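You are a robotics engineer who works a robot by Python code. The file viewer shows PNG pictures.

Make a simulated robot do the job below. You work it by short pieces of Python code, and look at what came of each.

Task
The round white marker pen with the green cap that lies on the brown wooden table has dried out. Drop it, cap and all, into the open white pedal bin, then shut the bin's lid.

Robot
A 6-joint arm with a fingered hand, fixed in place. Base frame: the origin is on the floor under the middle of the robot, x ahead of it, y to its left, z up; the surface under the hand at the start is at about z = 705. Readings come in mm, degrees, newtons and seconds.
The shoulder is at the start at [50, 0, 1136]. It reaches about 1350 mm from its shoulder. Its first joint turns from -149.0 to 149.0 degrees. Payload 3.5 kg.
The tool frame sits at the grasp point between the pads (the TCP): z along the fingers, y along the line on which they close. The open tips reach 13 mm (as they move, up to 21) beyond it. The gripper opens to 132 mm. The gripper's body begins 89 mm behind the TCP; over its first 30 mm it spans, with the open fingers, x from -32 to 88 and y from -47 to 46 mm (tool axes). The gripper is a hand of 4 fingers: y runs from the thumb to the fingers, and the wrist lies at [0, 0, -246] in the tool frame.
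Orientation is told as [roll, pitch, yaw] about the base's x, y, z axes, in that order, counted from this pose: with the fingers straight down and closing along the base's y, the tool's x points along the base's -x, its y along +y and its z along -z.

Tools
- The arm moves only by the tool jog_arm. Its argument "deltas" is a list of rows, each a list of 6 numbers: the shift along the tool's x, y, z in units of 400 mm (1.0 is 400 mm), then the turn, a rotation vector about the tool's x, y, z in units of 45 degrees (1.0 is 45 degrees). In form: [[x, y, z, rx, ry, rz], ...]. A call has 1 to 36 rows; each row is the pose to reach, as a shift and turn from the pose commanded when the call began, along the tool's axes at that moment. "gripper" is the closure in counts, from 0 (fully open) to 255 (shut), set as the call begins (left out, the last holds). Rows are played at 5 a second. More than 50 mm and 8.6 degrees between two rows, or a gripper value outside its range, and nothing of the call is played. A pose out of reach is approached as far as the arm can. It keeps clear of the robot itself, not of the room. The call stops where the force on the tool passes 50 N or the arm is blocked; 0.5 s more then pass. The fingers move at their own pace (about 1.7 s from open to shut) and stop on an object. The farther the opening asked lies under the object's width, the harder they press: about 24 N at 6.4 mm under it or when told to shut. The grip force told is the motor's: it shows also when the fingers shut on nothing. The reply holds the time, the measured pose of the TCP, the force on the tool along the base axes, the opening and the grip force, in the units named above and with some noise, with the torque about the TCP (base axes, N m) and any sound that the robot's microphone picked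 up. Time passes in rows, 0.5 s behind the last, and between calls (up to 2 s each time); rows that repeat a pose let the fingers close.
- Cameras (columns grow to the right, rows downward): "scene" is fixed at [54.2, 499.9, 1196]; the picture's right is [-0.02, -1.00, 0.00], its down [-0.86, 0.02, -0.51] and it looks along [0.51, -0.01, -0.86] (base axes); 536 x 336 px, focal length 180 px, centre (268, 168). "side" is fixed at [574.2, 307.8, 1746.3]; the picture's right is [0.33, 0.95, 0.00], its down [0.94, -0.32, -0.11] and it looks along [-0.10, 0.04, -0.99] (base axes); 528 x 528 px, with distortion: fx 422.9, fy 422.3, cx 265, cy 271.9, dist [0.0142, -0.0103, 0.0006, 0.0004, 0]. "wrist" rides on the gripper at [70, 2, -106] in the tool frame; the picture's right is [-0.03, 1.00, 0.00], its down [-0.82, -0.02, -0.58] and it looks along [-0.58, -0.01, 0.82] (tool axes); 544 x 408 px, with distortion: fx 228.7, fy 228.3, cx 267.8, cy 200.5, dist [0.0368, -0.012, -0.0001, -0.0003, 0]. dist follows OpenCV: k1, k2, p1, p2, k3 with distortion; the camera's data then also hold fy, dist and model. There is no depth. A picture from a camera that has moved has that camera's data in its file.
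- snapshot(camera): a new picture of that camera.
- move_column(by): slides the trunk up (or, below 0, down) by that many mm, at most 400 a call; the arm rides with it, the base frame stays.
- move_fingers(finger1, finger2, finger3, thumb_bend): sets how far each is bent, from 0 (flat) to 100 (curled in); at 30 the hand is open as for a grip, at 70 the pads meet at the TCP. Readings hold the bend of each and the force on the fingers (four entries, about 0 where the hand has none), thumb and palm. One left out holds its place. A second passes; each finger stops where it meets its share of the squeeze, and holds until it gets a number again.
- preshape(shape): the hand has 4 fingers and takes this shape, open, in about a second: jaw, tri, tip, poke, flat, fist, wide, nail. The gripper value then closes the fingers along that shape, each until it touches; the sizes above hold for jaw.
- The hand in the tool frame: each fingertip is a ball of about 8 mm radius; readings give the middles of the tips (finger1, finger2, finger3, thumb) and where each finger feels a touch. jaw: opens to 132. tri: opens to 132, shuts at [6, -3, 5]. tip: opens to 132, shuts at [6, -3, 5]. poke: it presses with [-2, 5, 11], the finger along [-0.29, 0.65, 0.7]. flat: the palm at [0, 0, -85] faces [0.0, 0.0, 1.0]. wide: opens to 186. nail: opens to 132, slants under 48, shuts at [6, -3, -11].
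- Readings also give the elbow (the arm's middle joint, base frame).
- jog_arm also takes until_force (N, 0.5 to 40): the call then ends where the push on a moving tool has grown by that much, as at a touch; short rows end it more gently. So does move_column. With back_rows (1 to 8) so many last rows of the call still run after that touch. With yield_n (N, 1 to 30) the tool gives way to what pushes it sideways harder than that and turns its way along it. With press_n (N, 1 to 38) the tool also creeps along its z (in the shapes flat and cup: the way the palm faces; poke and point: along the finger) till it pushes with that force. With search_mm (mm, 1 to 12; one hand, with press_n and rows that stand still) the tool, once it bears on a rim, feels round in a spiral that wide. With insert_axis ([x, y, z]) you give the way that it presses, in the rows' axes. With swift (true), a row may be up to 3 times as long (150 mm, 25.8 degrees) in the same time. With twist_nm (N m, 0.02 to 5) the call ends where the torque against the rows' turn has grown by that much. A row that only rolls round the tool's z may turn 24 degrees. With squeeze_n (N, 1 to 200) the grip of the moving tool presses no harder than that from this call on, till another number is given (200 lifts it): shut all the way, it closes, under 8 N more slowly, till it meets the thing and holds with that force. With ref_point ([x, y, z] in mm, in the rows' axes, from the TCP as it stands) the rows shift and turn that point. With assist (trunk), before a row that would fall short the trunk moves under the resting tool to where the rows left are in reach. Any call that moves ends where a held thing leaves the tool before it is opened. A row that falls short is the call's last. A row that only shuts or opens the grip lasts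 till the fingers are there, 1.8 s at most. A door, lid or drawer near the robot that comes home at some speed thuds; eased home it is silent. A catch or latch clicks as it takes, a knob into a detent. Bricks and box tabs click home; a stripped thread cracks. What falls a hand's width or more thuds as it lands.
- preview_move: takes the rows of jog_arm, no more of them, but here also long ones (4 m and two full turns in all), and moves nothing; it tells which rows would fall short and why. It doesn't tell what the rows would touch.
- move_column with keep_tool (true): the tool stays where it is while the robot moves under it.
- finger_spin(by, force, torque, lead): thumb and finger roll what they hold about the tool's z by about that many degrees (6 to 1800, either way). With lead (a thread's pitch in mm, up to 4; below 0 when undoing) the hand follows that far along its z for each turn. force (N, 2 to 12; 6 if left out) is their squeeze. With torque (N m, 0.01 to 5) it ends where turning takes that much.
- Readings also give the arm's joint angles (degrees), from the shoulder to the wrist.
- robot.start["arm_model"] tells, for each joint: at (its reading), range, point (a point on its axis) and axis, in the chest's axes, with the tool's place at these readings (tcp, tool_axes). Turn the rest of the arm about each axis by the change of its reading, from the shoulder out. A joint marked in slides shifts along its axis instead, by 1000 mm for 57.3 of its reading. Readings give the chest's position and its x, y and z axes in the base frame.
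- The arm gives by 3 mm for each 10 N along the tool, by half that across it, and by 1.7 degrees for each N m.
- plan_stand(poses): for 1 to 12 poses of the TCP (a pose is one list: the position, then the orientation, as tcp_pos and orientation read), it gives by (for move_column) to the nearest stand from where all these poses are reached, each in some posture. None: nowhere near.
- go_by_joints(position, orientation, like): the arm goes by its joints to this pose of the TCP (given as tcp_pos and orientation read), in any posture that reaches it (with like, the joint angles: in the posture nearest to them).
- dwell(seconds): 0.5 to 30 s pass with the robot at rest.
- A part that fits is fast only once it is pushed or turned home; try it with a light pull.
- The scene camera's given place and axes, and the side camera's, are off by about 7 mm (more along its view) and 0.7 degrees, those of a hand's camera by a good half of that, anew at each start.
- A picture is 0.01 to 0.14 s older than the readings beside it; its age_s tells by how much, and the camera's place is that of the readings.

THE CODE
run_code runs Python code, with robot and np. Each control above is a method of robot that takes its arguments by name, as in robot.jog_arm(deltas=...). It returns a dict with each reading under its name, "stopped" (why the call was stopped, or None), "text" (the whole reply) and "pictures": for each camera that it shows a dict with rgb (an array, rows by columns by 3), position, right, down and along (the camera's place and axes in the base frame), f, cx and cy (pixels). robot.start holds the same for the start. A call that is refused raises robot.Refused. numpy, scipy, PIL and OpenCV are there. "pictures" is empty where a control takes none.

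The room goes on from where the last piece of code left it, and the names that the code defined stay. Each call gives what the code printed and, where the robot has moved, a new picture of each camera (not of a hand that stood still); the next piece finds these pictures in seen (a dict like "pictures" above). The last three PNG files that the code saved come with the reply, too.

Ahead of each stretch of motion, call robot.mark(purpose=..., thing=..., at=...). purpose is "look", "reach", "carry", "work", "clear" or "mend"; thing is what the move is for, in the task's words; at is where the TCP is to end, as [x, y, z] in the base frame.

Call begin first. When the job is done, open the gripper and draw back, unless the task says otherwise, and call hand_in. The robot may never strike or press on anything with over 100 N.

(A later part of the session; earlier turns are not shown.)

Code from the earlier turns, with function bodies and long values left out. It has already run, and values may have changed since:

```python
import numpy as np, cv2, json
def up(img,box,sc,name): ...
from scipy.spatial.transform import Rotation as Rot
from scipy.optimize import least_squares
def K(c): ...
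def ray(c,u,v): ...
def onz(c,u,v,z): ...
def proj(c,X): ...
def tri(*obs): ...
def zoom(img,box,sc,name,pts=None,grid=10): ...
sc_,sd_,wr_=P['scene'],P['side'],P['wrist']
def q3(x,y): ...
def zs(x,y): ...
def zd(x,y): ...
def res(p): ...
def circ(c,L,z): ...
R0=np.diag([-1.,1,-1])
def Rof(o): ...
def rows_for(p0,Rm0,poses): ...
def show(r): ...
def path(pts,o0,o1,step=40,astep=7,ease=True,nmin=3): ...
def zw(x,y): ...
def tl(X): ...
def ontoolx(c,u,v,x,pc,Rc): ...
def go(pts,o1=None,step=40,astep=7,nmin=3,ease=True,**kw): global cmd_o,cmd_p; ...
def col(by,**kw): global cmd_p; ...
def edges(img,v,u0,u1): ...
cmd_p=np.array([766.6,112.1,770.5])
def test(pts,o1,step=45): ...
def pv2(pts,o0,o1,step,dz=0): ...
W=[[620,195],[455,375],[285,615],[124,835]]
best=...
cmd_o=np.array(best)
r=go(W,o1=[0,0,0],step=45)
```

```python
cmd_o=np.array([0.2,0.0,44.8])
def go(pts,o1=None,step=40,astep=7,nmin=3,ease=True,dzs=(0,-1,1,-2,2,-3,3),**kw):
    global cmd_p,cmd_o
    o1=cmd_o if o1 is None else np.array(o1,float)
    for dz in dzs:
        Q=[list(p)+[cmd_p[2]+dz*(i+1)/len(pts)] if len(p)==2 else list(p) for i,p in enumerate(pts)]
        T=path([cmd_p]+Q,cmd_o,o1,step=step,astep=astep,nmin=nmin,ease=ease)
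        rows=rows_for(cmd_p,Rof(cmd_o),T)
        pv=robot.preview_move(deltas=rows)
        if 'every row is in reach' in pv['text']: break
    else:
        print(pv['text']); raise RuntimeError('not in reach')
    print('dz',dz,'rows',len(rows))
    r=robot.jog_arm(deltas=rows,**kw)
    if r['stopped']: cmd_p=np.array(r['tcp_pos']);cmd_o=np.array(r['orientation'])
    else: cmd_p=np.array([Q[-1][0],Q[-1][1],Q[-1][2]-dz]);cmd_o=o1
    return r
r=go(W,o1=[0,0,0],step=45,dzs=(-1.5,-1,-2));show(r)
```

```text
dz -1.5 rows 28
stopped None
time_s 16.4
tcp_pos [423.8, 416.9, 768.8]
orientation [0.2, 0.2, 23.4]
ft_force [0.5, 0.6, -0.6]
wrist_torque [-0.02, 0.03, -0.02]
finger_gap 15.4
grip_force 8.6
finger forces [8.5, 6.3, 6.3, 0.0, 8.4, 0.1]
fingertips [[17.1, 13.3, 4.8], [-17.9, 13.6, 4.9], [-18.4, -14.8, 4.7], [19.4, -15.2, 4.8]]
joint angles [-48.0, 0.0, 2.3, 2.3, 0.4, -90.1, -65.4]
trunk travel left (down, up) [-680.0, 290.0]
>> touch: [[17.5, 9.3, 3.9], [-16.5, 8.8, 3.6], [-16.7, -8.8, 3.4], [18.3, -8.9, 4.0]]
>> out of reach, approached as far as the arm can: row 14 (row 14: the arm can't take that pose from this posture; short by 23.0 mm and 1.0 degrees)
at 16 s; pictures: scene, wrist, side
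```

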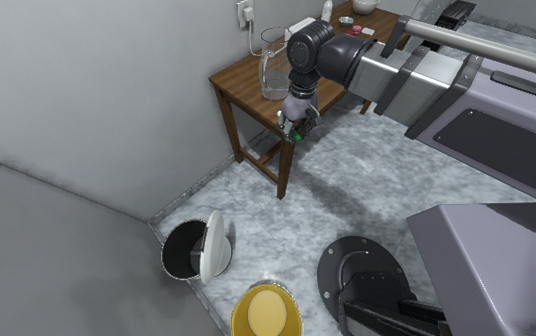

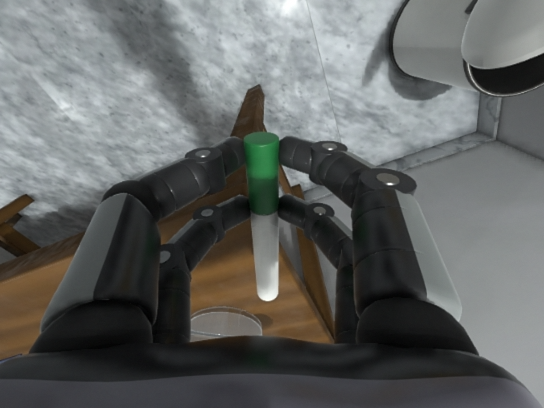

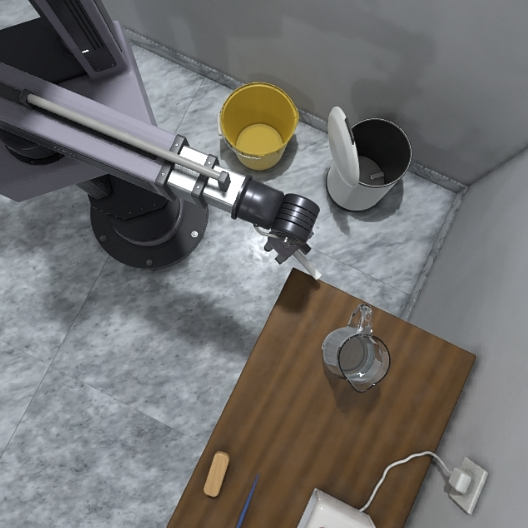

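```python
import re
print(r['text'])
def tips_of(rows):
    pv=robot.preview_move(deltas=rows)
    l=[x for x in pv['text'].split('\n') if x.startswith('fingertips')][0]
    return np.array(json.loads(l[l.index('[['):])),pv
def sync(last):
    global cmd_p,cmd_o
    L=3600
    t0,_=tips_of([[0,0,0,0,0,0]])
    tx,_=tips_of([[L/400,0,0,0,0,0]]);ty,_=tips_of([[0,L/400,0,0,0,0]])
    ex=(tx-t0).mean(0)/L;ey=(ty-t0).mean(0)/L
    M=np.c_[ex,ey,np.cross(ex,ey)];U,_,V=np.linalg.svd(M);M=U@V
    cmd_o=Rot.from_matrix(M@R0).as_euler('xyz',degrees=True)
    cmd_p=(t0-np.array(last['fingertips'])@M.T).mean(0)
    print('cmd',cmd_p.round(2),cmd_o.round(3))
sync(r)
W=[[285,615],[124,835]]
for dz in (-4,-3,-2,-1,0,1,2,3):
    print(dz,pv2(W,cmd_o,[0,0,0],45,dz)[:2])
```

```text
time_s: 16.4
tcp_pos: [423.8, 416.9, 768.8]
orientation: [0.2, 0.2, 23.4]
ft_force: [0.5, 0.6, -0.6]
wrist_torque: [-0.02, 0.03, -0.02]
finger_gap: 15.4
grip_force: 8.6
shape: jaw
bend: [66.0, 67.0, 66.0, 65.0]
finger forces: [8.5, 6.3, 6.3, 0.0, 8.4, 0.1]
fingertips: [[17.1, 13.3, 4.8], [-17.9, 13.6, 4.9], [-18.4, -14.8, 4.7], [19.4, -15.2, 4.8]]
touch: [[17.5, 9.3, 3.9], [-16.5, 8.8, 3.6], [-16.7, -8.8, 3.4], [18.3, -8.9, 4.0]]
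joint angles: [-48.0, 0.0, 2.3, 2.3, 0.4, -90.1, -65.4]
elbow: [357.1, 343.2, 1018.3]
out of reach, approached as far as the arm can: row 14 (row 14: the arm can't take that pose from this posture; short by 23.0 mm and 1.0 degrees)
joints allow a turn about the tool's z of: [230.0, -100.0]
trunk travel left (down, up): [-680.0, 290.0]
chest position: [-0.1, 1.1, 1016.4]
chest axes: [[1.0, 0.0, 0.0], [0.0, 1.0, 0.0], [0.0, 0.0, 1.0]]
Traceback (most recent call last):
  File "code20", line 18, in <module>
    sync(r)
    ~~~~^^^
  File "code20", line 12, in sync
    tx,_=tips_of([[L/400,0,0,0,0,0]]);ty,_=tips_of([[0,L/400,0,0,0,0]])
         ~~~~~~~^^^^^^^^^^^^^^^^^^^^^
  File "code20", line 5, in tips_of
    pv=robot.preview_move(deltas=rows)
Refused: 9.0 is not a number from -3.75 to 3.75
at 16 s; pictures: scene, wrist, side
```

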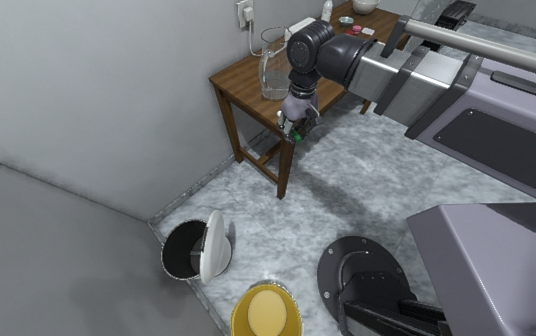

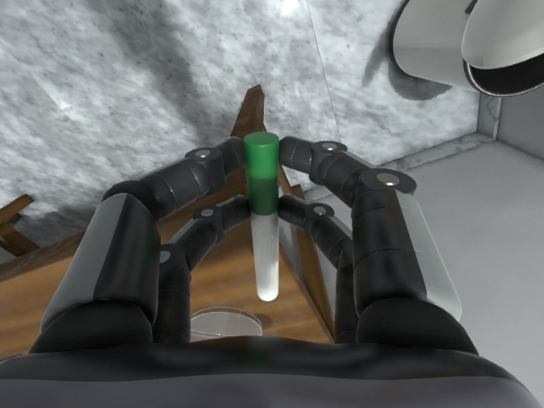

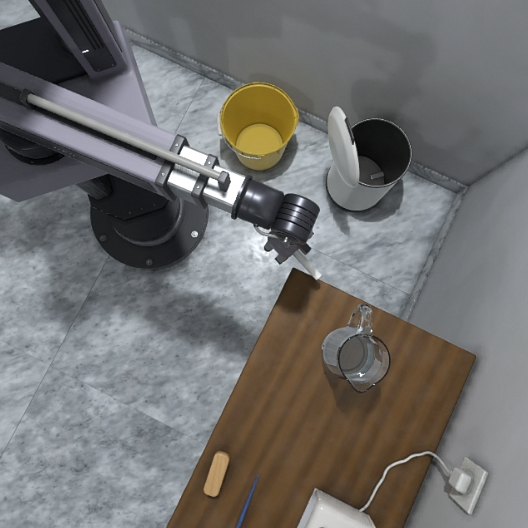

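```python
def sync(last):
    global cmd_p,cmd_o
    L=1500
    t0,_=tips_of([[0,0,0,0,0,0]])
    f=lambda x,y:tips_of([[x*L/400,y*L/400,0,0,0,0]])[0]
    ex=(f(1,0)-f(-1,0)).mean(0)/2/L;ey=(f(0,1)-f(0,-1)).mean(0)/2/L
    M=np.c_[ex,ey,np.cross(ex,ey)];U,_,V=np.linalg.svd(M);M=U@V
    cmd_o=Rot.from_matrix(M@R0).as_euler('xyz',degrees=True)
    cmd_p=(t0-np.array(last['fingertips'])@M.T).mean(0)
    print('cmd',cmd_p.round(2),cmd_o.round(3))
sync(r)
W=[[285,615],[124,835]]
for dz in (-4,-3,-2,-1,0,1,2,3):
    print(dz,pv2(W,cmd_o,[0,0,0],45,dz)[:2])
```

```text
cmd [423.   419.23 770.8 ] [ 0.1    0.057 23.435]
-4 (15, 'every row is in reach\nfingertips at the last pose, as now bent (base frame): [[106.0, 849.0, 762.0], [142.0, 8')
-3 (15, 'every row is in reach\nfingertips at the last pose, as now bent (base frame): [[106.0, 849.0, 763.0], [142.0, 8')
-2 (15, 'every row is in reach\nfingertips at the last pose, as now bent (base frame): [[106.0, 849.0, 764.0], [142.0, 8')
-1 (15, 'every row is in reach\nfingertips at the last pose, as now bent (base frame): [[106.0, 849.0, 765.0], [142.0, 8')
0 (15, "would fall short: row 13, 14, 15 (row 13: the arm can't take that pose from this posture; short by 23.0 mm and")
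1 (15, "would fall short: row 10, 11, 12, 13, 14, 15 (row 10: the arm can't take that pose from this posture; short by")
2 (15, "would fall short: row 8, 9, 10, 11, 12, 13, 14, 15 (row 8: the arm can't take that pose from this posture; sho")
3 (15, "would fall short: row 7, 8, 9, 10, 11, 12, 13, 14, 15 (row 7: the arm can't take that pose from this posture; ")
at 16 s; pictures: scene, wrist, side
```

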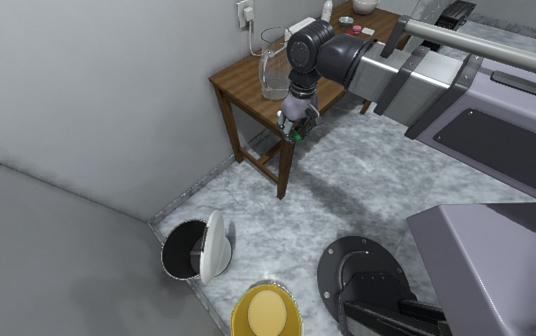

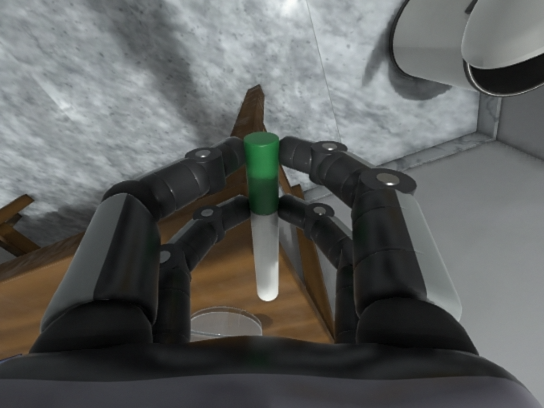

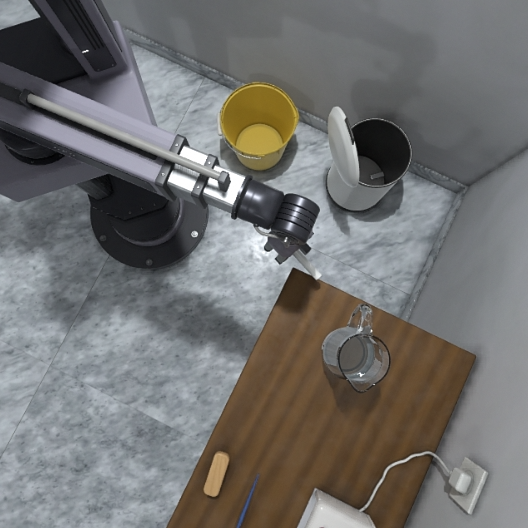

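```python
def plan(T,scan=np.arange(-6,4.1,1.0)):
    ok=[]
    for dz in scan:
        rows=rows_for(cmd_p,Rof(cmd_o),[(p+np.array([0,0,dz]),Rm) for p,Rm in T])
        ok.append('every row is in reach' in robot.preview_move(deltas=rows)['text'])
    good=scan[np.array(ok)];print('window',good)
    if not len(good): raise RuntimeError('not in reach')
    dz=(good.min()+good.max())/2
    return dz,rows_for(cmd_p,Rof(cmd_o),[(p+np.array([0,0,dz]),Rm) for p,Rm in T])
def go(pts,o1=None,step=40,astep=7,nmin=3,ease=True,**kw):
    global cmd_p,cmd_o
    o1=cmd_o if o1 is None else np.array(o1,float)
    Q=[list(p)+[cmd_p[2]] for p in pts]
    T=path([cmd_p]+Q,cmd_o,o1,step=step,astep=astep,nmin=nmin,ease=ease)
    dz,rows=plan(T)
    r=robot.jog_arm(deltas=rows,**kw)
    sync(r)
    return r
r=go(W,o1=[0,0,0],step=45);show(r)
```

```text
window [-3. -2. -1.]
cmd [294.56 601.37 767.  ] [ 0.057  0.029 13.219]
stopped None
time_s 18.2
tcp_pos [294.4, 602.2, 769.5]
orientation [-0.1, 0.2, 13.1]
ft_force [-0.1, -0.3, -0.6]
wrist_torque [0.02, 0.04, -0.01]
finger_gap 15.1
grip_force 8.2
finger forces [8.4, 6.2, 6.3, 0.0, 8.5, 0.0]
fingertips [[17.1, 13.3, 4.8], [-17.9, 13.6, 4.9], [-18.8, -14.3, 5.5], [19.4, -15.2, 4.8]]
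joint angles [-67.8, 0.0, 4.9, 4.9, 0.2, -90.1, -35.3]
trunk travel left (down, up) [-680.0, 290.0]
>> touch: [[17.5, 9.2, 3.8], [-17.2, 8.7, 4.9], [-17.2, -9.8, 4.8], [19.2, -9.7, 3.7]]
>> out of reach, approached as far as the arm can: row 7 (row 7: the arm can't take that pose from this posture; short by 12.0 mm and 1.0 degrees)
at 18 s; pictures: scene, wrist, side
```

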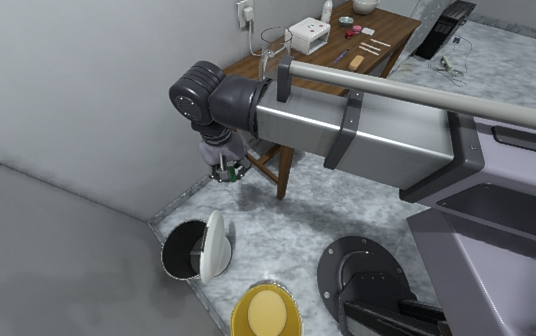

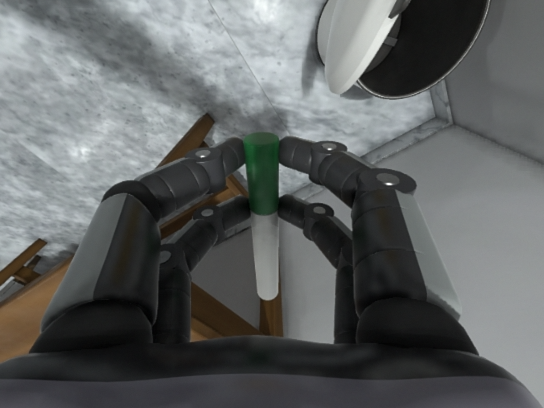

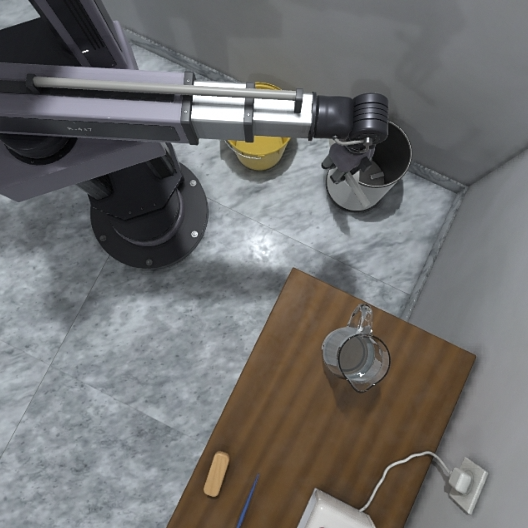

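```python
print(r['text'])
w3=seen['wrist']
for i in range(3): sync(r)
T=path([cmd_p,[124,835,cmd_p[2]]],cmd_o,[0,0,0],step=45)
for k in range(2): plan(T,np.arange(-3,6.1,0.5))
T0=[(cmd_p+np.array([-1,1,0]),Rof(cmd_o))]
plan(T0,np.arange(-4,6.1,0.5))
T0=[(cmd_p+np.array([-20,25,0]),Rof(cmd_o))]
plan(T0,np.arange(-4,6.1,0.5))
```

```text
time_s: 18.2
tcp_pos: [294.4, 602.2, 769.5]
orientation: [-0.1, 0.2, 13.1]
ft_force: [-0.1, -0.3, -0.6]
wrist_torque: [0.02, 0.04, -0.01]
finger_gap: 15.1
grip_force: 8.2
shape: jaw
bend: [66.0, 67.0, 66.0, 65.0]
finger forces: [8.4, 6.2, 6.3, 0.0, 8.5, 0.0]
fingertips: [[17.1, 13.3, 4.8], [-17.9, 13.6, 4.9], [-18.8, -14.3, 5.5], [19.4, -15.2, 4.8]]
touch: [[17.5, 9.2, 3.8], [-17.2, 8.7, 4.9], [-17.2, -9.8, 4.8], [19.2, -9.7, 3.7]]
joint angles: [-67.8, 0.0, 4.9, 4.9, 0.2, -90.1, -35.3]
elbow: [256.9, 510.0, 1016.5]
out of reach, approached as far as the arm can: row 7 (row 7: the arm can't take that pose from this posture; short by 12.0 mm and 1.0 degrees)
joints allow a turn about the tool's z of: [200.0, -130.0]
trunk travel left (down, up): [-680.0, 290.0]
chest position: [-0.1, 1.0, 1016.4]
chest axes: [[1.0, 0.0001, 0.0], [-0.0001, 1.0, 0.0001], [0.0, -0.0001, 1.0]]
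cmd [294.56 601.37 767.  ] [ 0.057  0.029 13.219]
cmd [294.56 601.37 767.  ] [ 0.057  0.029 13.219]
cmd [294.56 601.37 767.  ] [ 0.057  0.029 13.219]
window [1.  1.5 2.  2.5]
window [1.  1.5 2.  2.5]
window [-2.  -1.5 -1.  -0.5  0.   0.5  1.   1.5  2.   2.5  3. ]
window [-2.  -1.5 -1.  -0.5  0.   0.5  1.   1.5  2.   2.5]
at 18 s; pictures: scene, wrist, side
```

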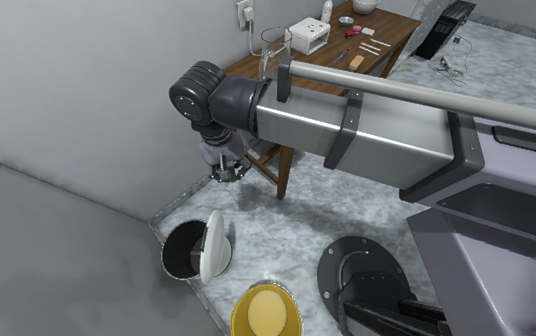

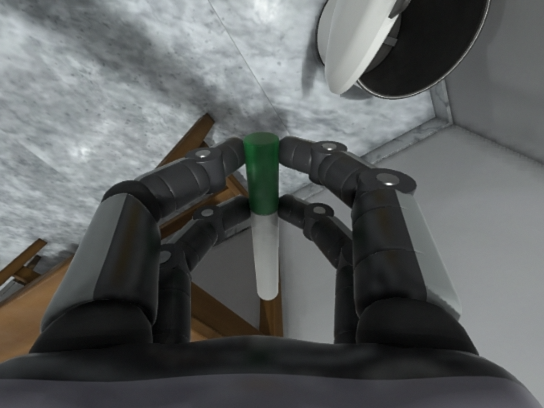

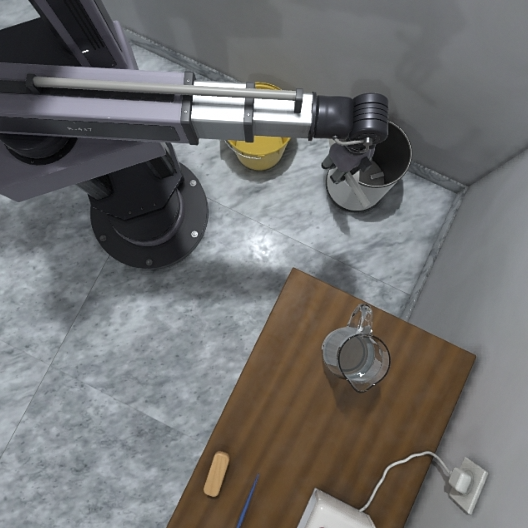

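```python
def win(xy,o,scan=np.arange(-8,9.1,1.0)):
    ok=[]
    for dz in scan:
        rows=rows_for(cmd_p,Rof(cmd_o),[(np.array([xy[0],xy[1],cmd_p[2]+dz]),Rof(o))])
        ok.append('every row is in reach' in robot.preview_move(deltas=rows)['text'])
    return scan[np.array(ok)]
for xy in [(250,660),(200,730),(124,835),(423,419),(380,790),(150,640)]:
    print(xy,win(xy,cmd_o),win(xy,[0,0,0]))
```

```text
(250, 660) [-1.  0.  1.  2.  3.] [-1.  0.  1.  2.  3.]
(200, 730) [0. 1. 2. 3. 4.] [0. 1. 2. 3. 4.]
(124, 835) [1. 2. 3. 4. 5.] [1. 2. 3. 4. 5.]
(423, 419) [1. 2. 3. 4. 5.] [1. 2. 3. 4. 5.]
(380, 790) [1. 2. 3. 4. 5.] [1. 2. 3. 4. 5.]
(150, 640) [0. 1. 2. 3. 4.] [0. 1. 2. 3. 4.]
at 18 s; pictures: scene, wrist, side
```

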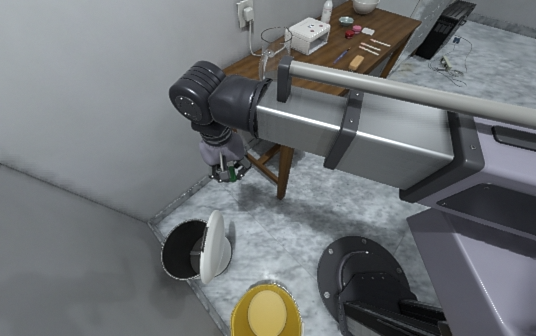

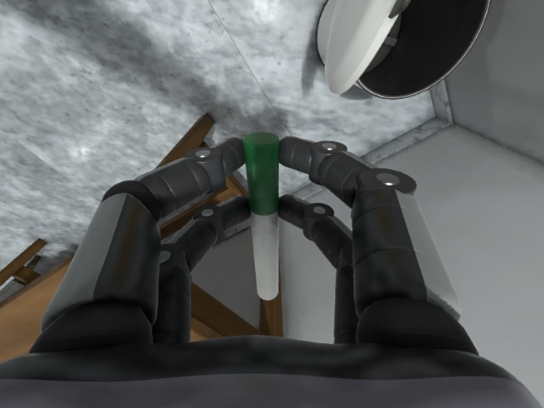

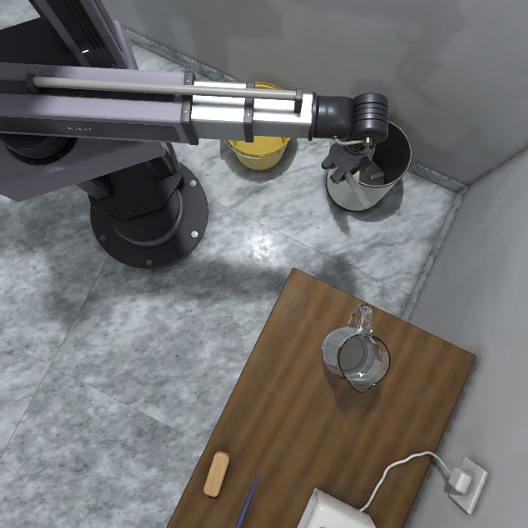

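```python
print({a:b for a,b in w3.items() if a!='rgb'})
zoom(w3['rgb'],(305,0,544,170),5,'a.png',pts=proj(w3,[[159+120*np.cos(a),844+120*np.sin(a),350] for a in np.linspace(0,6.28,40)]))
```

```text
{'position': array([226. , 588.1, 876.5]), 'right': array([-1.997e-01,  9.799e-01, -7.000e-04]), 'down': array([0.8023, 0.1639, 0.574 ]), 'along': array([ 0.5627,  0.114 , -0.8188]), 'f': 228.7, 'cx': 267.8, 'cy': 200.5, 'fy': 228.3, 'dist': array([ 0.0368, -0.012 , -0.0001, -0.0003,  0.    ]), 'model': 'radial', 'age_s': 0.031}
at 18 s; pictures: a.png
```

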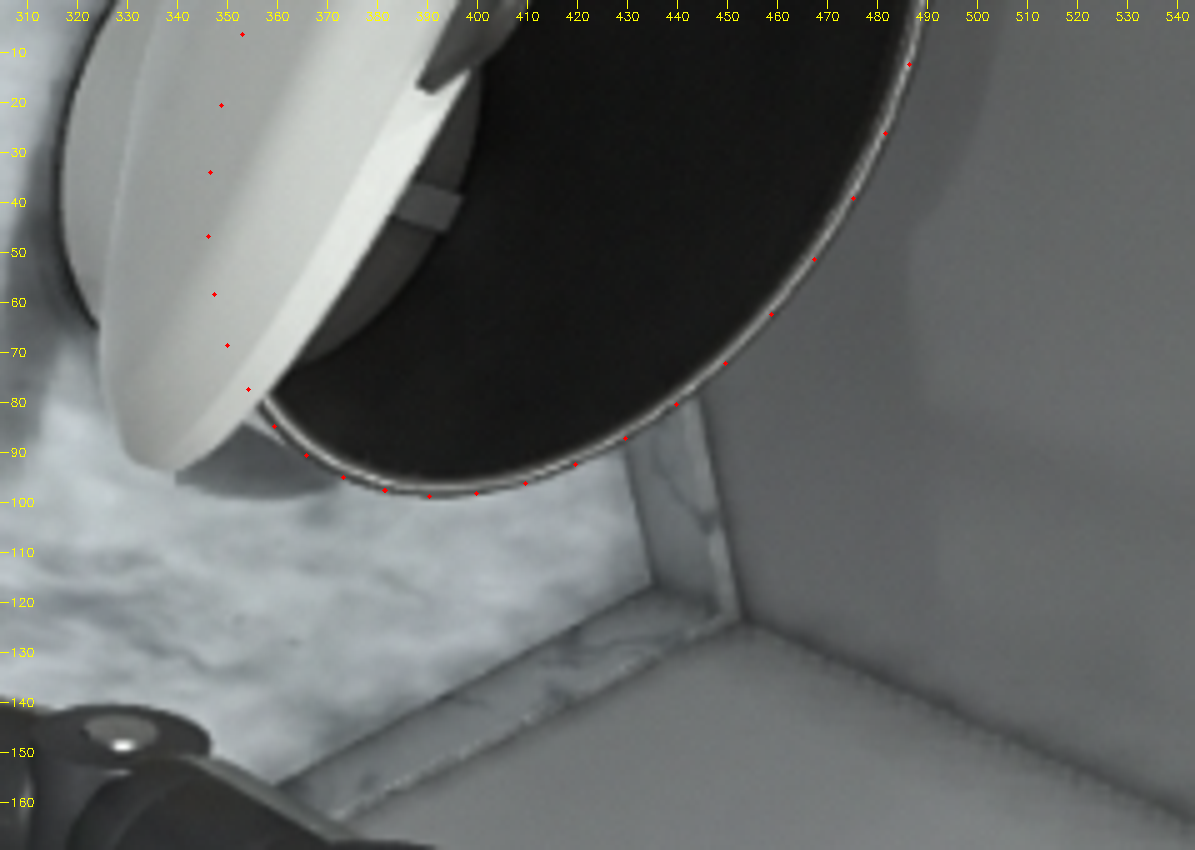

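```python
print('corner',tri((w3,453,123.5),(sc_,*q3(445,668)),(sd_,*q3(1405,556))))
print('floor corner',onz(w3,435,117,0),onz(w3,429.5,90,0),onz(w3,444,79,85),onz(w3,453,123.5,85))
print('lip a',tri((w3,390,17.5),(sc_,*zs(572,322)),(sd_,*zd(342,445))))
robot.mark(purpose='carry',thing='white marker pen with the green cap',at=[124,838,470])
try:
    r=robot.go_by_joints(position=[124,838,769.3],orientation=[0,0,0],like=[-85,0,10.3,10.3,0,-90,-5]);show(r);sync(r)
except robot.Refused as e: print('refused',e)
```

```text
corner (array([ 334.9, 1239.2,   90.2]), [np.float64(1.5), np.float64(13.2), np.float64(11.8)])
floor corner [ 338.15076349 1236.70215235    0.        ] [ 260.85863312 1162.85231195    0.        ] [ 222.05949779 1131.4202671    85.        ] [ 335.01411233 1245.27118267   85.        ]
lip a (array([188.9, 699.3, 594.5]), [np.float64(1.0), np.float64(2.0), np.float64(2.7)])
stopped None
time_s 20.0
tcp_pos [122.8, 838.4, 769.9]
orientation [-0.1, 0.1, 0.2]
ft_force [0.0, -0.1, -0.9]
wrist_torque [0.03, 0.01, -0.04]
finger_gap 15.4
grip_force 8.7
finger forces [8.1, 6.3, 6.5, 0.0, 8.0, 0.0]
fingertips [[17.1, 13.3, 4.8], [-17.9, 13.6, 4.9], [-18.8, -14.3, 5.5], [17.4, -15.3, 4.9]]
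joint angles [-84.9, 0.0, 10.4, 10.4, 0.1, -90.2, -5.2]
trunk travel left (down, up) [-680.0, 290.0]
>> touch: [[17.6, 9.0, 3.0], [-16.4, 8.9, 4.0], [-16.5, -8.9, 4.8], [18.5, -10.8, 3.7]]
cmd [123.45 838.42 769.02] [0. 0. 0.]
at 20 s; pictures: scene, wrist, side
```

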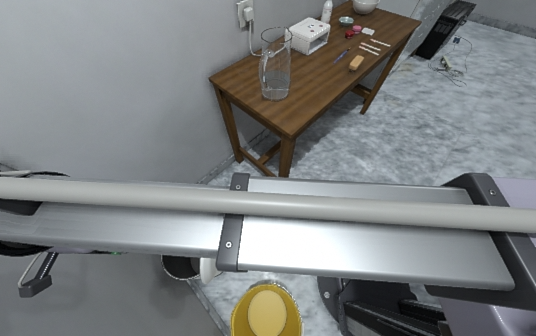

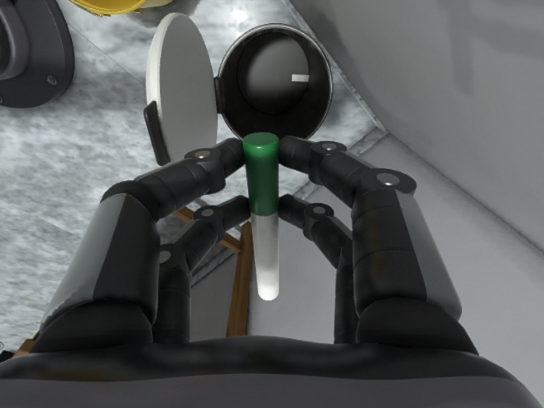

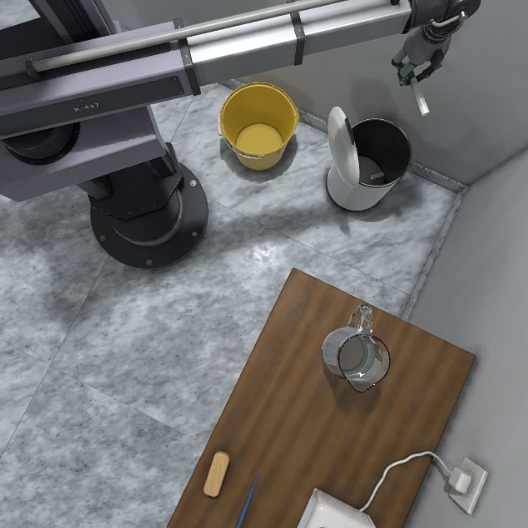

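```python
w4=seen['wrist'];S4=dict(seen)
zoom(w4['rgb'],(135,0,345,180),6,'a.png',pts=proj(w4,[[159+120*np.cos(a),844+120*np.sin(a),350] for a in np.linspace(0,6.28,40)]))
```

```text
at 20 s; pictures: a.png
```

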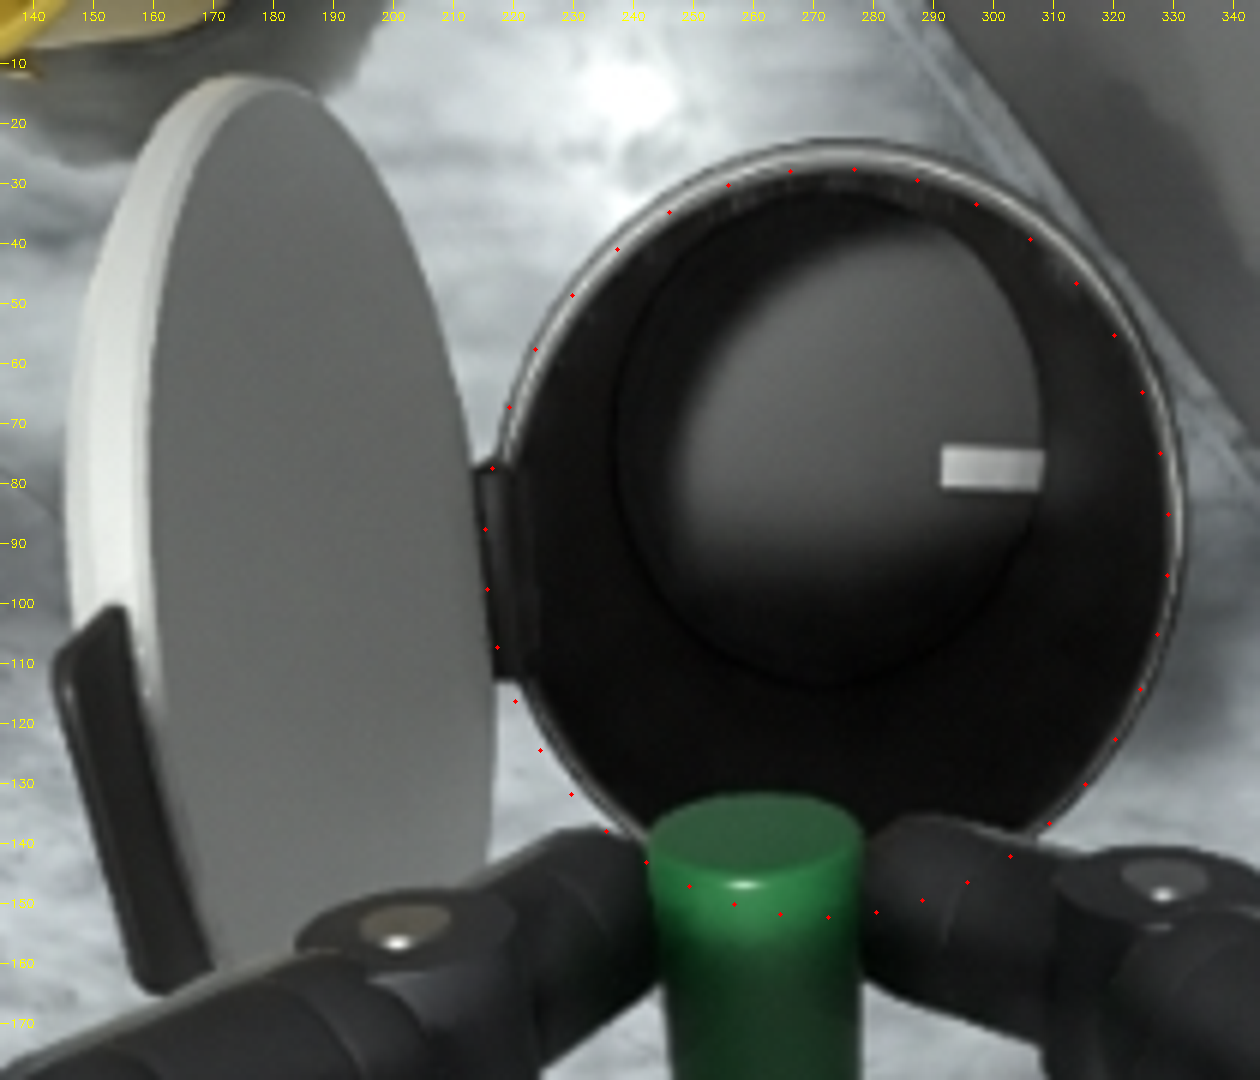

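```python
def z4(x,y): return (135+x/6-.5,y/6-.5)
rim4=[z4(*p) for p in [(505,440),(530,340),(600,240),(700,178),(840,148),(970,180),(1080,262),(1150,380),(1180,520),(1160,660),(1100,770),(1040,835),(535,700),(580,780),(640,840)]]
for z in (340,350,360): print(z,circ(w4,rim4,z))
print('hinge',onz(w4,*z4(492,465),355),onz(w4,*z4(510,680),355))
print('lip b',tri((w4,*z4(62,655)),(sc_,*zs(524,568)),(sd_,*zd(278,212))))
print('lip a',tri((w4,*z4(142,985)),(w3,390,17.5),(sc_,*zs(572,322)),(sd_,*zd(342,445))))
lid4=[z4(*p) for p in [(162,700),(152,550),(151,400),(160,280),(185,175),(225,103),(268,82),(320,105),(375,175),(425,285),(460,400),(485,560),(496,720),(490,860)]]
def lidres(p):
    ang,yaw,R,cx=p
    a=np.radians(ang);yw=np.radians(yaw)
    f=np.array([-np.sin(yw),np.cos(yw),0]);ex=np.array([np.cos(yw),np.sin(yw),0])
    H=np.array([cx,724,353]);u=f*np.cos(a)+np.array([0,0,np.sin(a)]);n=np.cross(ex,u);C=H+u*R
    out=[]
    for uv in lid4:
        o,d=ray(w4,*uv);X=o+d*((C-o)@n)/(d@n);out.append(np.linalg.norm(X-C)-R)
    return out
f=least_squares(lidres,[95,0,120,155]);print(f.x,np.std(f.fun))
# arm underside from the scene picture
c=S4['scene']
for uv in [(235,270),(120,255)]:
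    o,d=ray(c,*uv);print([ (o+d*(z-o[2])/d[2]).round() for z in (1070,1015,980,960)])
zoom(S4['side']['rgb'],(280,0,500,130),5,'a.png')
```

```text
340 (array([156.1, 847.5, 122.3]), np.float64(1.51))
350 (array([154.1, 847.4, 120.1]), np.float64(1.48))
360 (array([152.2, 847.2, 117.8]), np.float64(1.45))
hinge [114.70414321 732.90039964 355.        ] [183.18980192 728.71594966 355.        ]
lip b (array([115.2, 700.7, 606.7]), [np.float64(0.6), np.float64(4.0), np.float64(4.4)])
lip a (array([188.1, 695.6, 601.6]), [np.float64(5.4), np.float64(1.0), np.float64(0.9), np.float64(5.3)])
[ 91.94362725  -3.43936728 131.30506748 157.48837062] 2.0300007133701725
[array([  56.,  520., 1070.]), array([  57.,  529., 1015.]), array([ 58., 534., 980.]), array([ 58., 538., 960.])]
[array([  66.,  593., 1070.]), array([  71.,  634., 1015.]), array([ 74., 660., 980.]), array([ 76., 675., 960.])]
at 20 s; pictures: a.png
```

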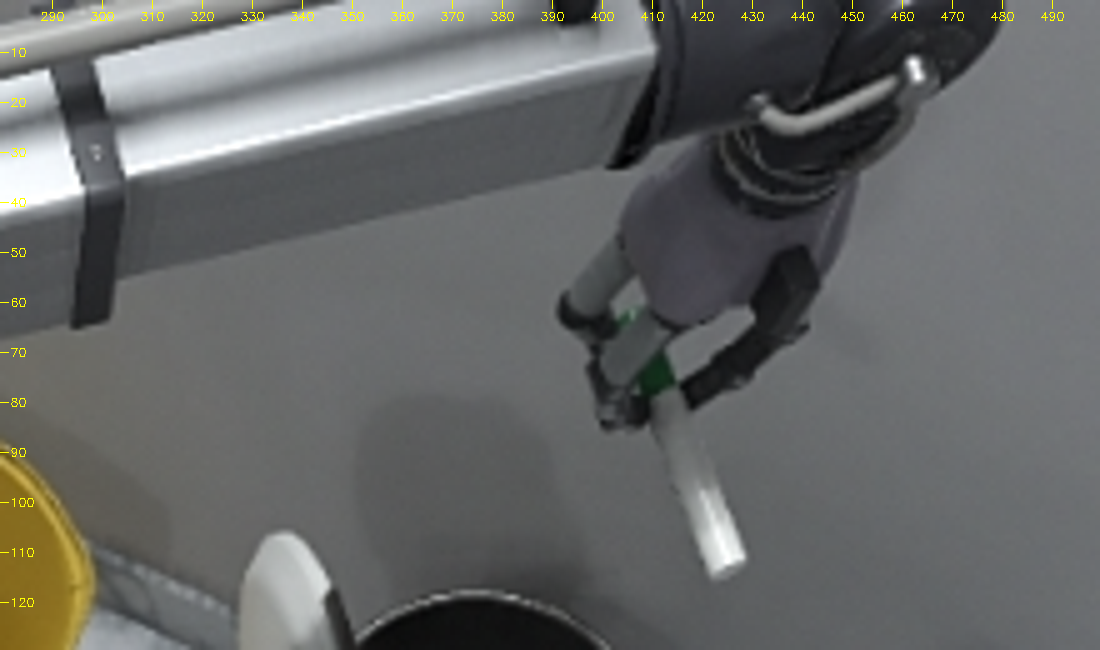

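```python
r=col(-295);show(r)
```

```text
stopped None
time_s 23.7
tcp_pos [124.5, 838.1, 473.8]
orientation [0.2, 0.1, 0.3]
ft_force [-0.1, -0.9, 0.6]
wrist_torque [-0.02, -0.01, 0.01]
finger_gap 15.4
grip_force 8.0
finger forces [8.1, 6.2, 6.4, 0.1, 8.0, 0.0]
fingertips [[17.1, 13.3, 4.8], [-17.9, 13.6, 4.9], [-18.8, -14.3, 5.5], [17.4, -15.3, 4.9]]
joint angles [-84.9, 0.0, 10.3, 10.3, 0.1, -89.8, -5.3]
trunk travel left (down, up) [-385.0, 585.0]
>> touch: [[18.8, 8.8, 3.3], [-17.3, 9.6, 4.1], [-16.7, -9.2, 4.5], [17.6, -9.5, 3.5]]
at 24 s; pictures: scene, wrist, side
```

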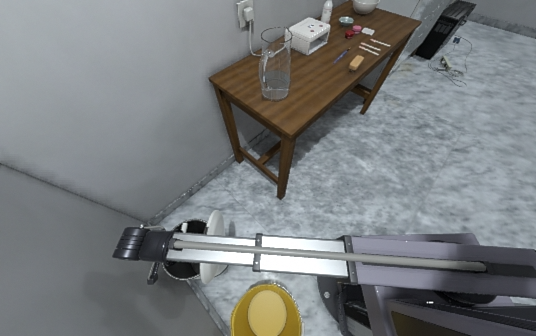

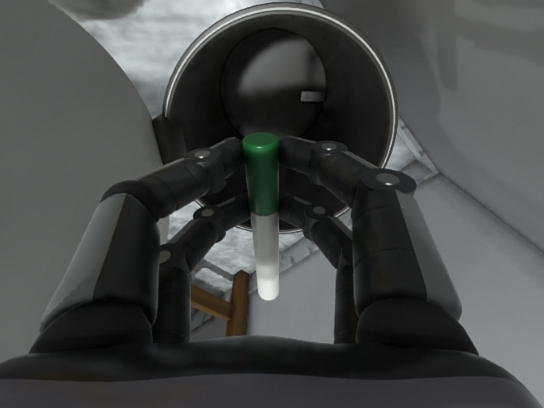

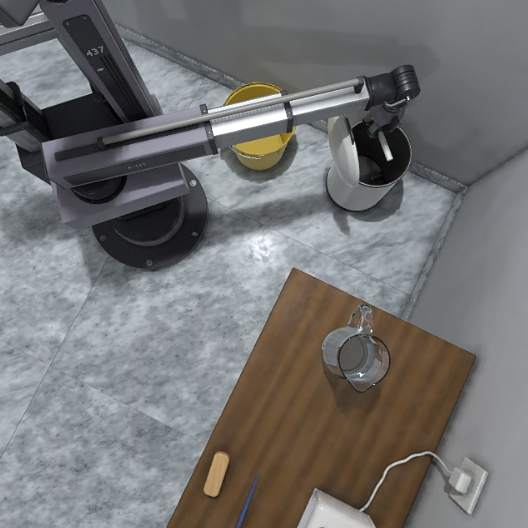

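```python
w5=seen['wrist']
cc,e=circ(w5,[(275,7),(165,110),(396,125),(290,232),(200,38),(360,40)],350);print(cc,e)
pc=np.array(r['tcp_pos']);ends=[pc+np.array([-29,0,0]),pc+np.array([106,0,0])]
m=[cc[2]-np.hypot(*(E[:2]-cc[:2])) for E in ends];print('margins',m)
if min(m)>30:
    robot.mark(purpose='clear',thing='white marker pen with the green cap',at=[124,838,474])
    r=robot.jog_arm(deltas=[[0,0,0,0,0,0]]*3,gripper=105);show(r);print(r['text'])
```

```text
[153.8 849.7 117.7] 0.96
margins [np.float64(58.25717032307428), np.float64(40.127775589454714)]
stopped None
time_s 25.9
tcp_pos [124.3, 838.7, 474.2]
orientation [0.2, 0.0, 0.3]
ft_force [-0.7, -0.5, 0.2]
wrist_torque [0.03, -0.01, 0.0]
finger_gap 76.9
grip_force 0.0
finger forces [0.0, 0.0, 0.1, 0.0, 0.0, 0.0]
fingertips [[17.2, 46.7, 4.8], [-18.0, 45.6, 4.7], [-17.8, -46.8, 4.9], [18.4, -46.2, 5.2]]
joint angles [-84.9, 0.0, 10.3, 10.3, 0.1, -89.8, -5.2]
trunk travel left (down, up) [-385.0, 585.0]
time_s: 25.9
tcp_pos: [124.3, 838.7, 474.2]
orientation: [0.2, 0.0, 0.3]
ft_force: [-0.7, -0.5, 0.2]
mean force: [-0.18, -0.07, -0.09]
wrist_torque: [0.03, -0.01, 0.0]
finger_gap: 76.9
grip_force: 0.0
shape: jaw
bend: [47.0, 47.0, 47.0, 47.0]
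finger forces: [0.0, 0.0, 0.1, 0.0, 0.0, 0.0]
fingertips: [[17.2, 46.7, 4.8], [-18.0, 45.6, 4.7], [-17.8, -46.8, 4.9], [18.4, -46.2, 5.2]]
joint angles: [-84.9, 0.0, 10.3, 10.3, 0.1, -89.8, -5.2]
elbow: [113.5, 736.8, 720.7]
joints allow a turn about the tool's z of: [170.0, -160.0]
trunk travel left (down, up): [-385.0, 585.0]
chest position: [0.6, -0.6, 720.5]
chest axes: [[1.0, 0.0, 0.0], [0.0, 1.0, 0.0], [0.0, 0.0, 1.0]]
heard: thud, thud
at 26 s; pictures: scene, wrist, side
```

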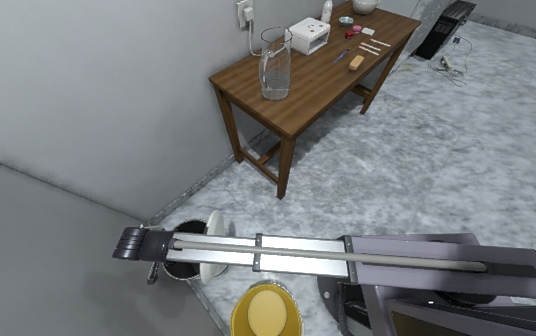

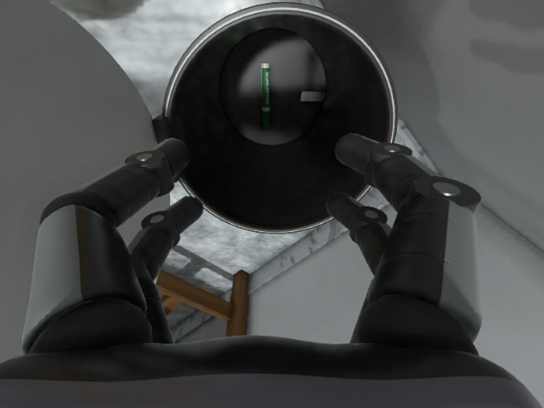

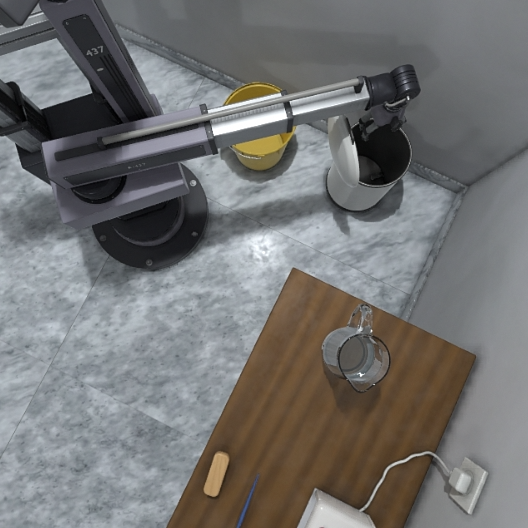

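```python
w6=seen['wrist']
img=(255*(w6['rgb']/255.)**0.55).astype(np.uint8)
zoom(img,(210,20,335,155),8,'a.png')
print(onz(w6,265,63,25),onz(w6,267,130,25))
```

```text
[ 96.38107097 835.35288664  25.        ] [235.00750601 836.07296681  25.        ]
at 26 s; pictures: a.png
```

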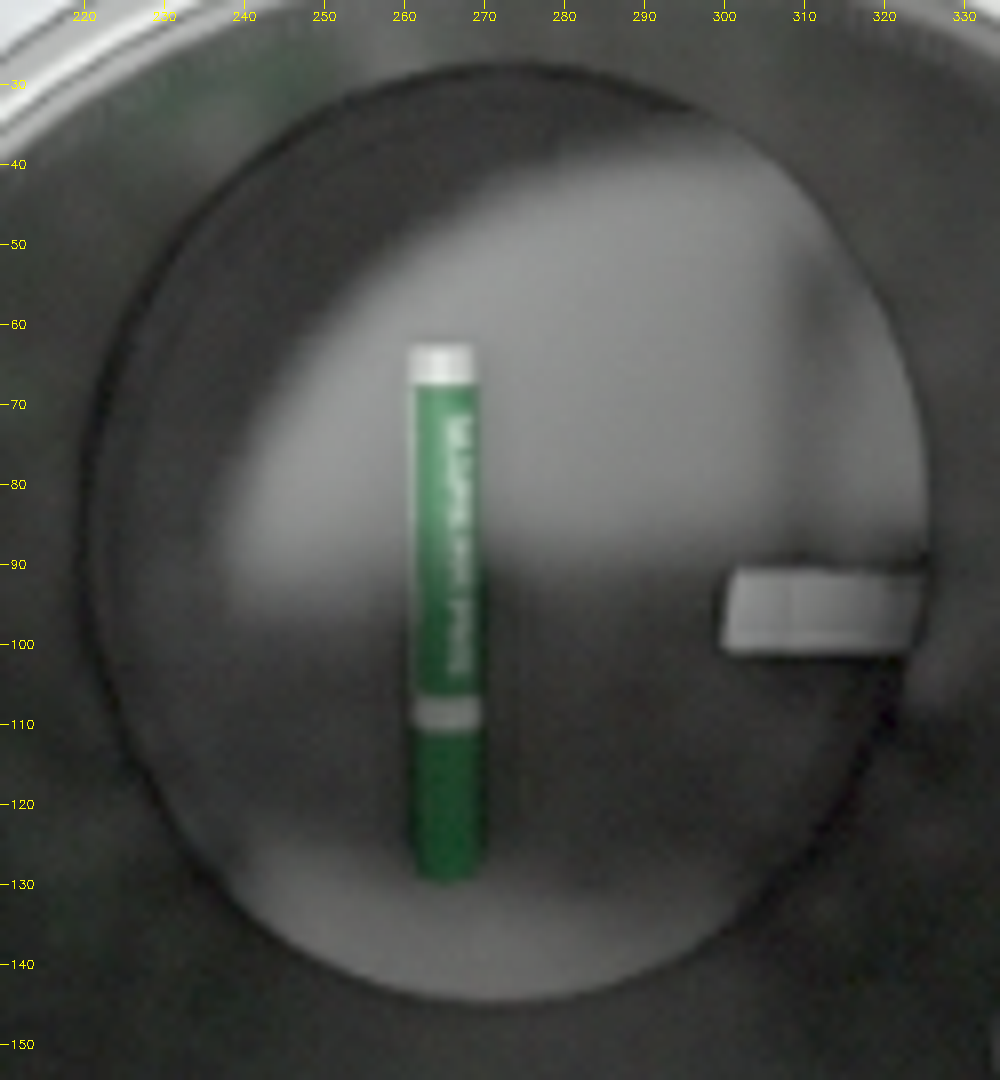

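```python
robot.mark(purpose='reach',thing="the pedal bin's lid",at=[152,696,582])
r=col(170);print(r['tcp_pos'],r['stopped'])
z=769.3-295+170
r=robot.go_by_joints(position=[152,696,z],orientation=[0,0,0],like=[-81.7,0,6.4,6.4,0,-90,-8.3]);show(r);sync(r)
```

```text
[124.1, 839.0, 644.7] None
stopped None
time_s 29.6
tcp_pos [153.3, 695.5, 644.0]
orientation [0.3, 0.1, 0.3]
ft_force [0.2, 0.0, -0.3]
wrist_torque [-0.03, 0.01, -0.02]
finger_gap 77.1
grip_force 0.1
finger forces [0.0, 0.0, 0.0, 0.1, 0.0, 0.0]
fingertips [[17.2, 46.7, 4.8], [-18.0, 45.6, 4.7], [-17.8, -46.8, 4.9], [18.4, -46.2, 5.2]]
joint angles [-81.6, 0.0, 6.4, 6.4, 0.1, -89.7, -8.5]
trunk travel left (down, up) [-555.0, 415.0]
cmd [151.95 696.18 643.9 ] [0. 0. 0.]
at 30 s; pictures: scene, wrist, side
```

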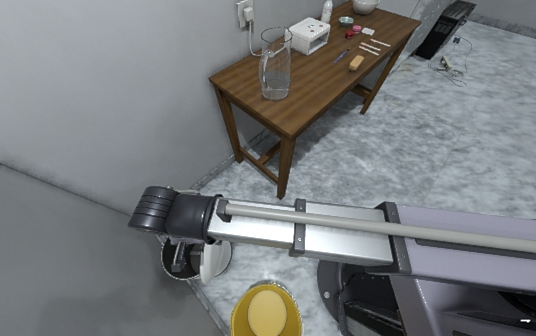

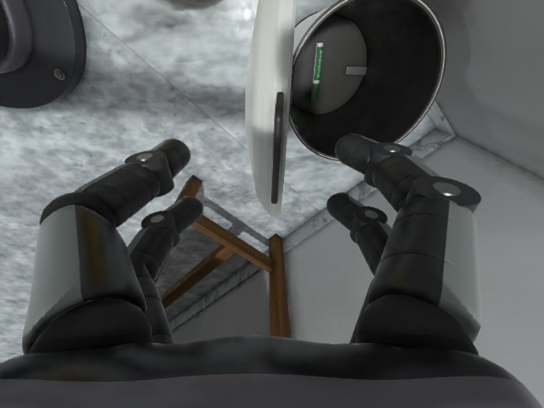

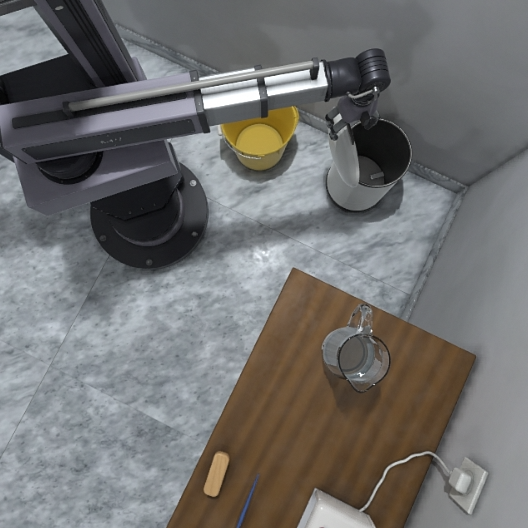

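```python
r=col(-88);print(r['tcp_pos'],r['stopped'],r['ft_force'],r['finger forces'])
robot.mark(purpose='work',thing="the pedal bin's lid",at=[155,768,556])
cmd_p=np.array([152,696,556.]);cmd_o=np.zeros(3)
T=path([cmd_p,[155,768,556]],cmd_o,cmd_o,step=12)
rows=rows_for(cmd_p,Rof(cmd_o),T);print(len(rows),robot.preview_move(deltas=rows)['text'])
r=robot.jog_arm(deltas=rows);show(r);print(r['text'])
```

```text
[152.4, 695.6, 555.7] None [-0.1, -0.2, -0.3] [0.1, 0.1, 0.1, 0.0, 0.0, 0.1]
8 every row is in reach
fingertips at the last pose, as now bent (base frame): [[137.0, 815.0, 551.0], [173.0, 814.0, 551.0], [173.0, 721.0, 551.0], [137.0, 722.0, 551.0]]
stopped None
time_s 33.1
tcp_pos [155.0, 768.7, 556.3]
orientation [0.2, 0.0, 0.3]
ft_force [0.5, -1.0, 0.3]
wrist_torque [-0.05, -0.01, -0.04]
finger_gap 77.3
grip_force 0.1
finger forces [0.0, 0.0, 0.1, 0.1, 0.1, 0.0]
fingertips [[17.2, 46.7, 4.8], [-18.0, 45.6, 4.7], [-17.9, -45.8, 4.6], [18.4, -46.2, 5.2]]
joint angles [-82.2, 0.0, 8.4, 8.4, 0.1, -89.8, -8.0]
trunk travel left (down, up) [-467.0, 503.0]
time_s: 33.1
tcp_pos: [155.0, 768.7, 556.3]
orientation: [0.2, 0.0, 0.3]
ft_force: [0.5, -1.0, 0.3]
wrist_torque: [-0.05, -0.01, -0.04]
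finger_gap: 77.3
grip_force: 0.1
shape: jaw
bend: [47.0, 47.0, 47.0, 47.0]
finger forces: [0.0, 0.0, 0.1, 0.1, 0.1, 0.0]
fingertips: [[17.2, 46.7, 4.8], [-18.0, 45.6, 4.7], [-17.9, -45.8, 4.6], [18.4, -46.2, 5.2]]
joint angles: [-82.2, 0.0, 8.4, 8.4, 0.1, -89.8, -8.0]
elbow: [140.6, 669.2, 802.6]
joints allow a turn about the tool's z of: [180.0, -160.0]
trunk travel left (down, up): [-467.0, 503.0]
chest position: [0.9, -0.3, 802.5]
chest axes: [[1.0, 0.0, 0.0], [0.0, 1.0, 0.0], [0.0, 0.0, 1.0]]
at 33 s; pictures: scene, wrist, side
```

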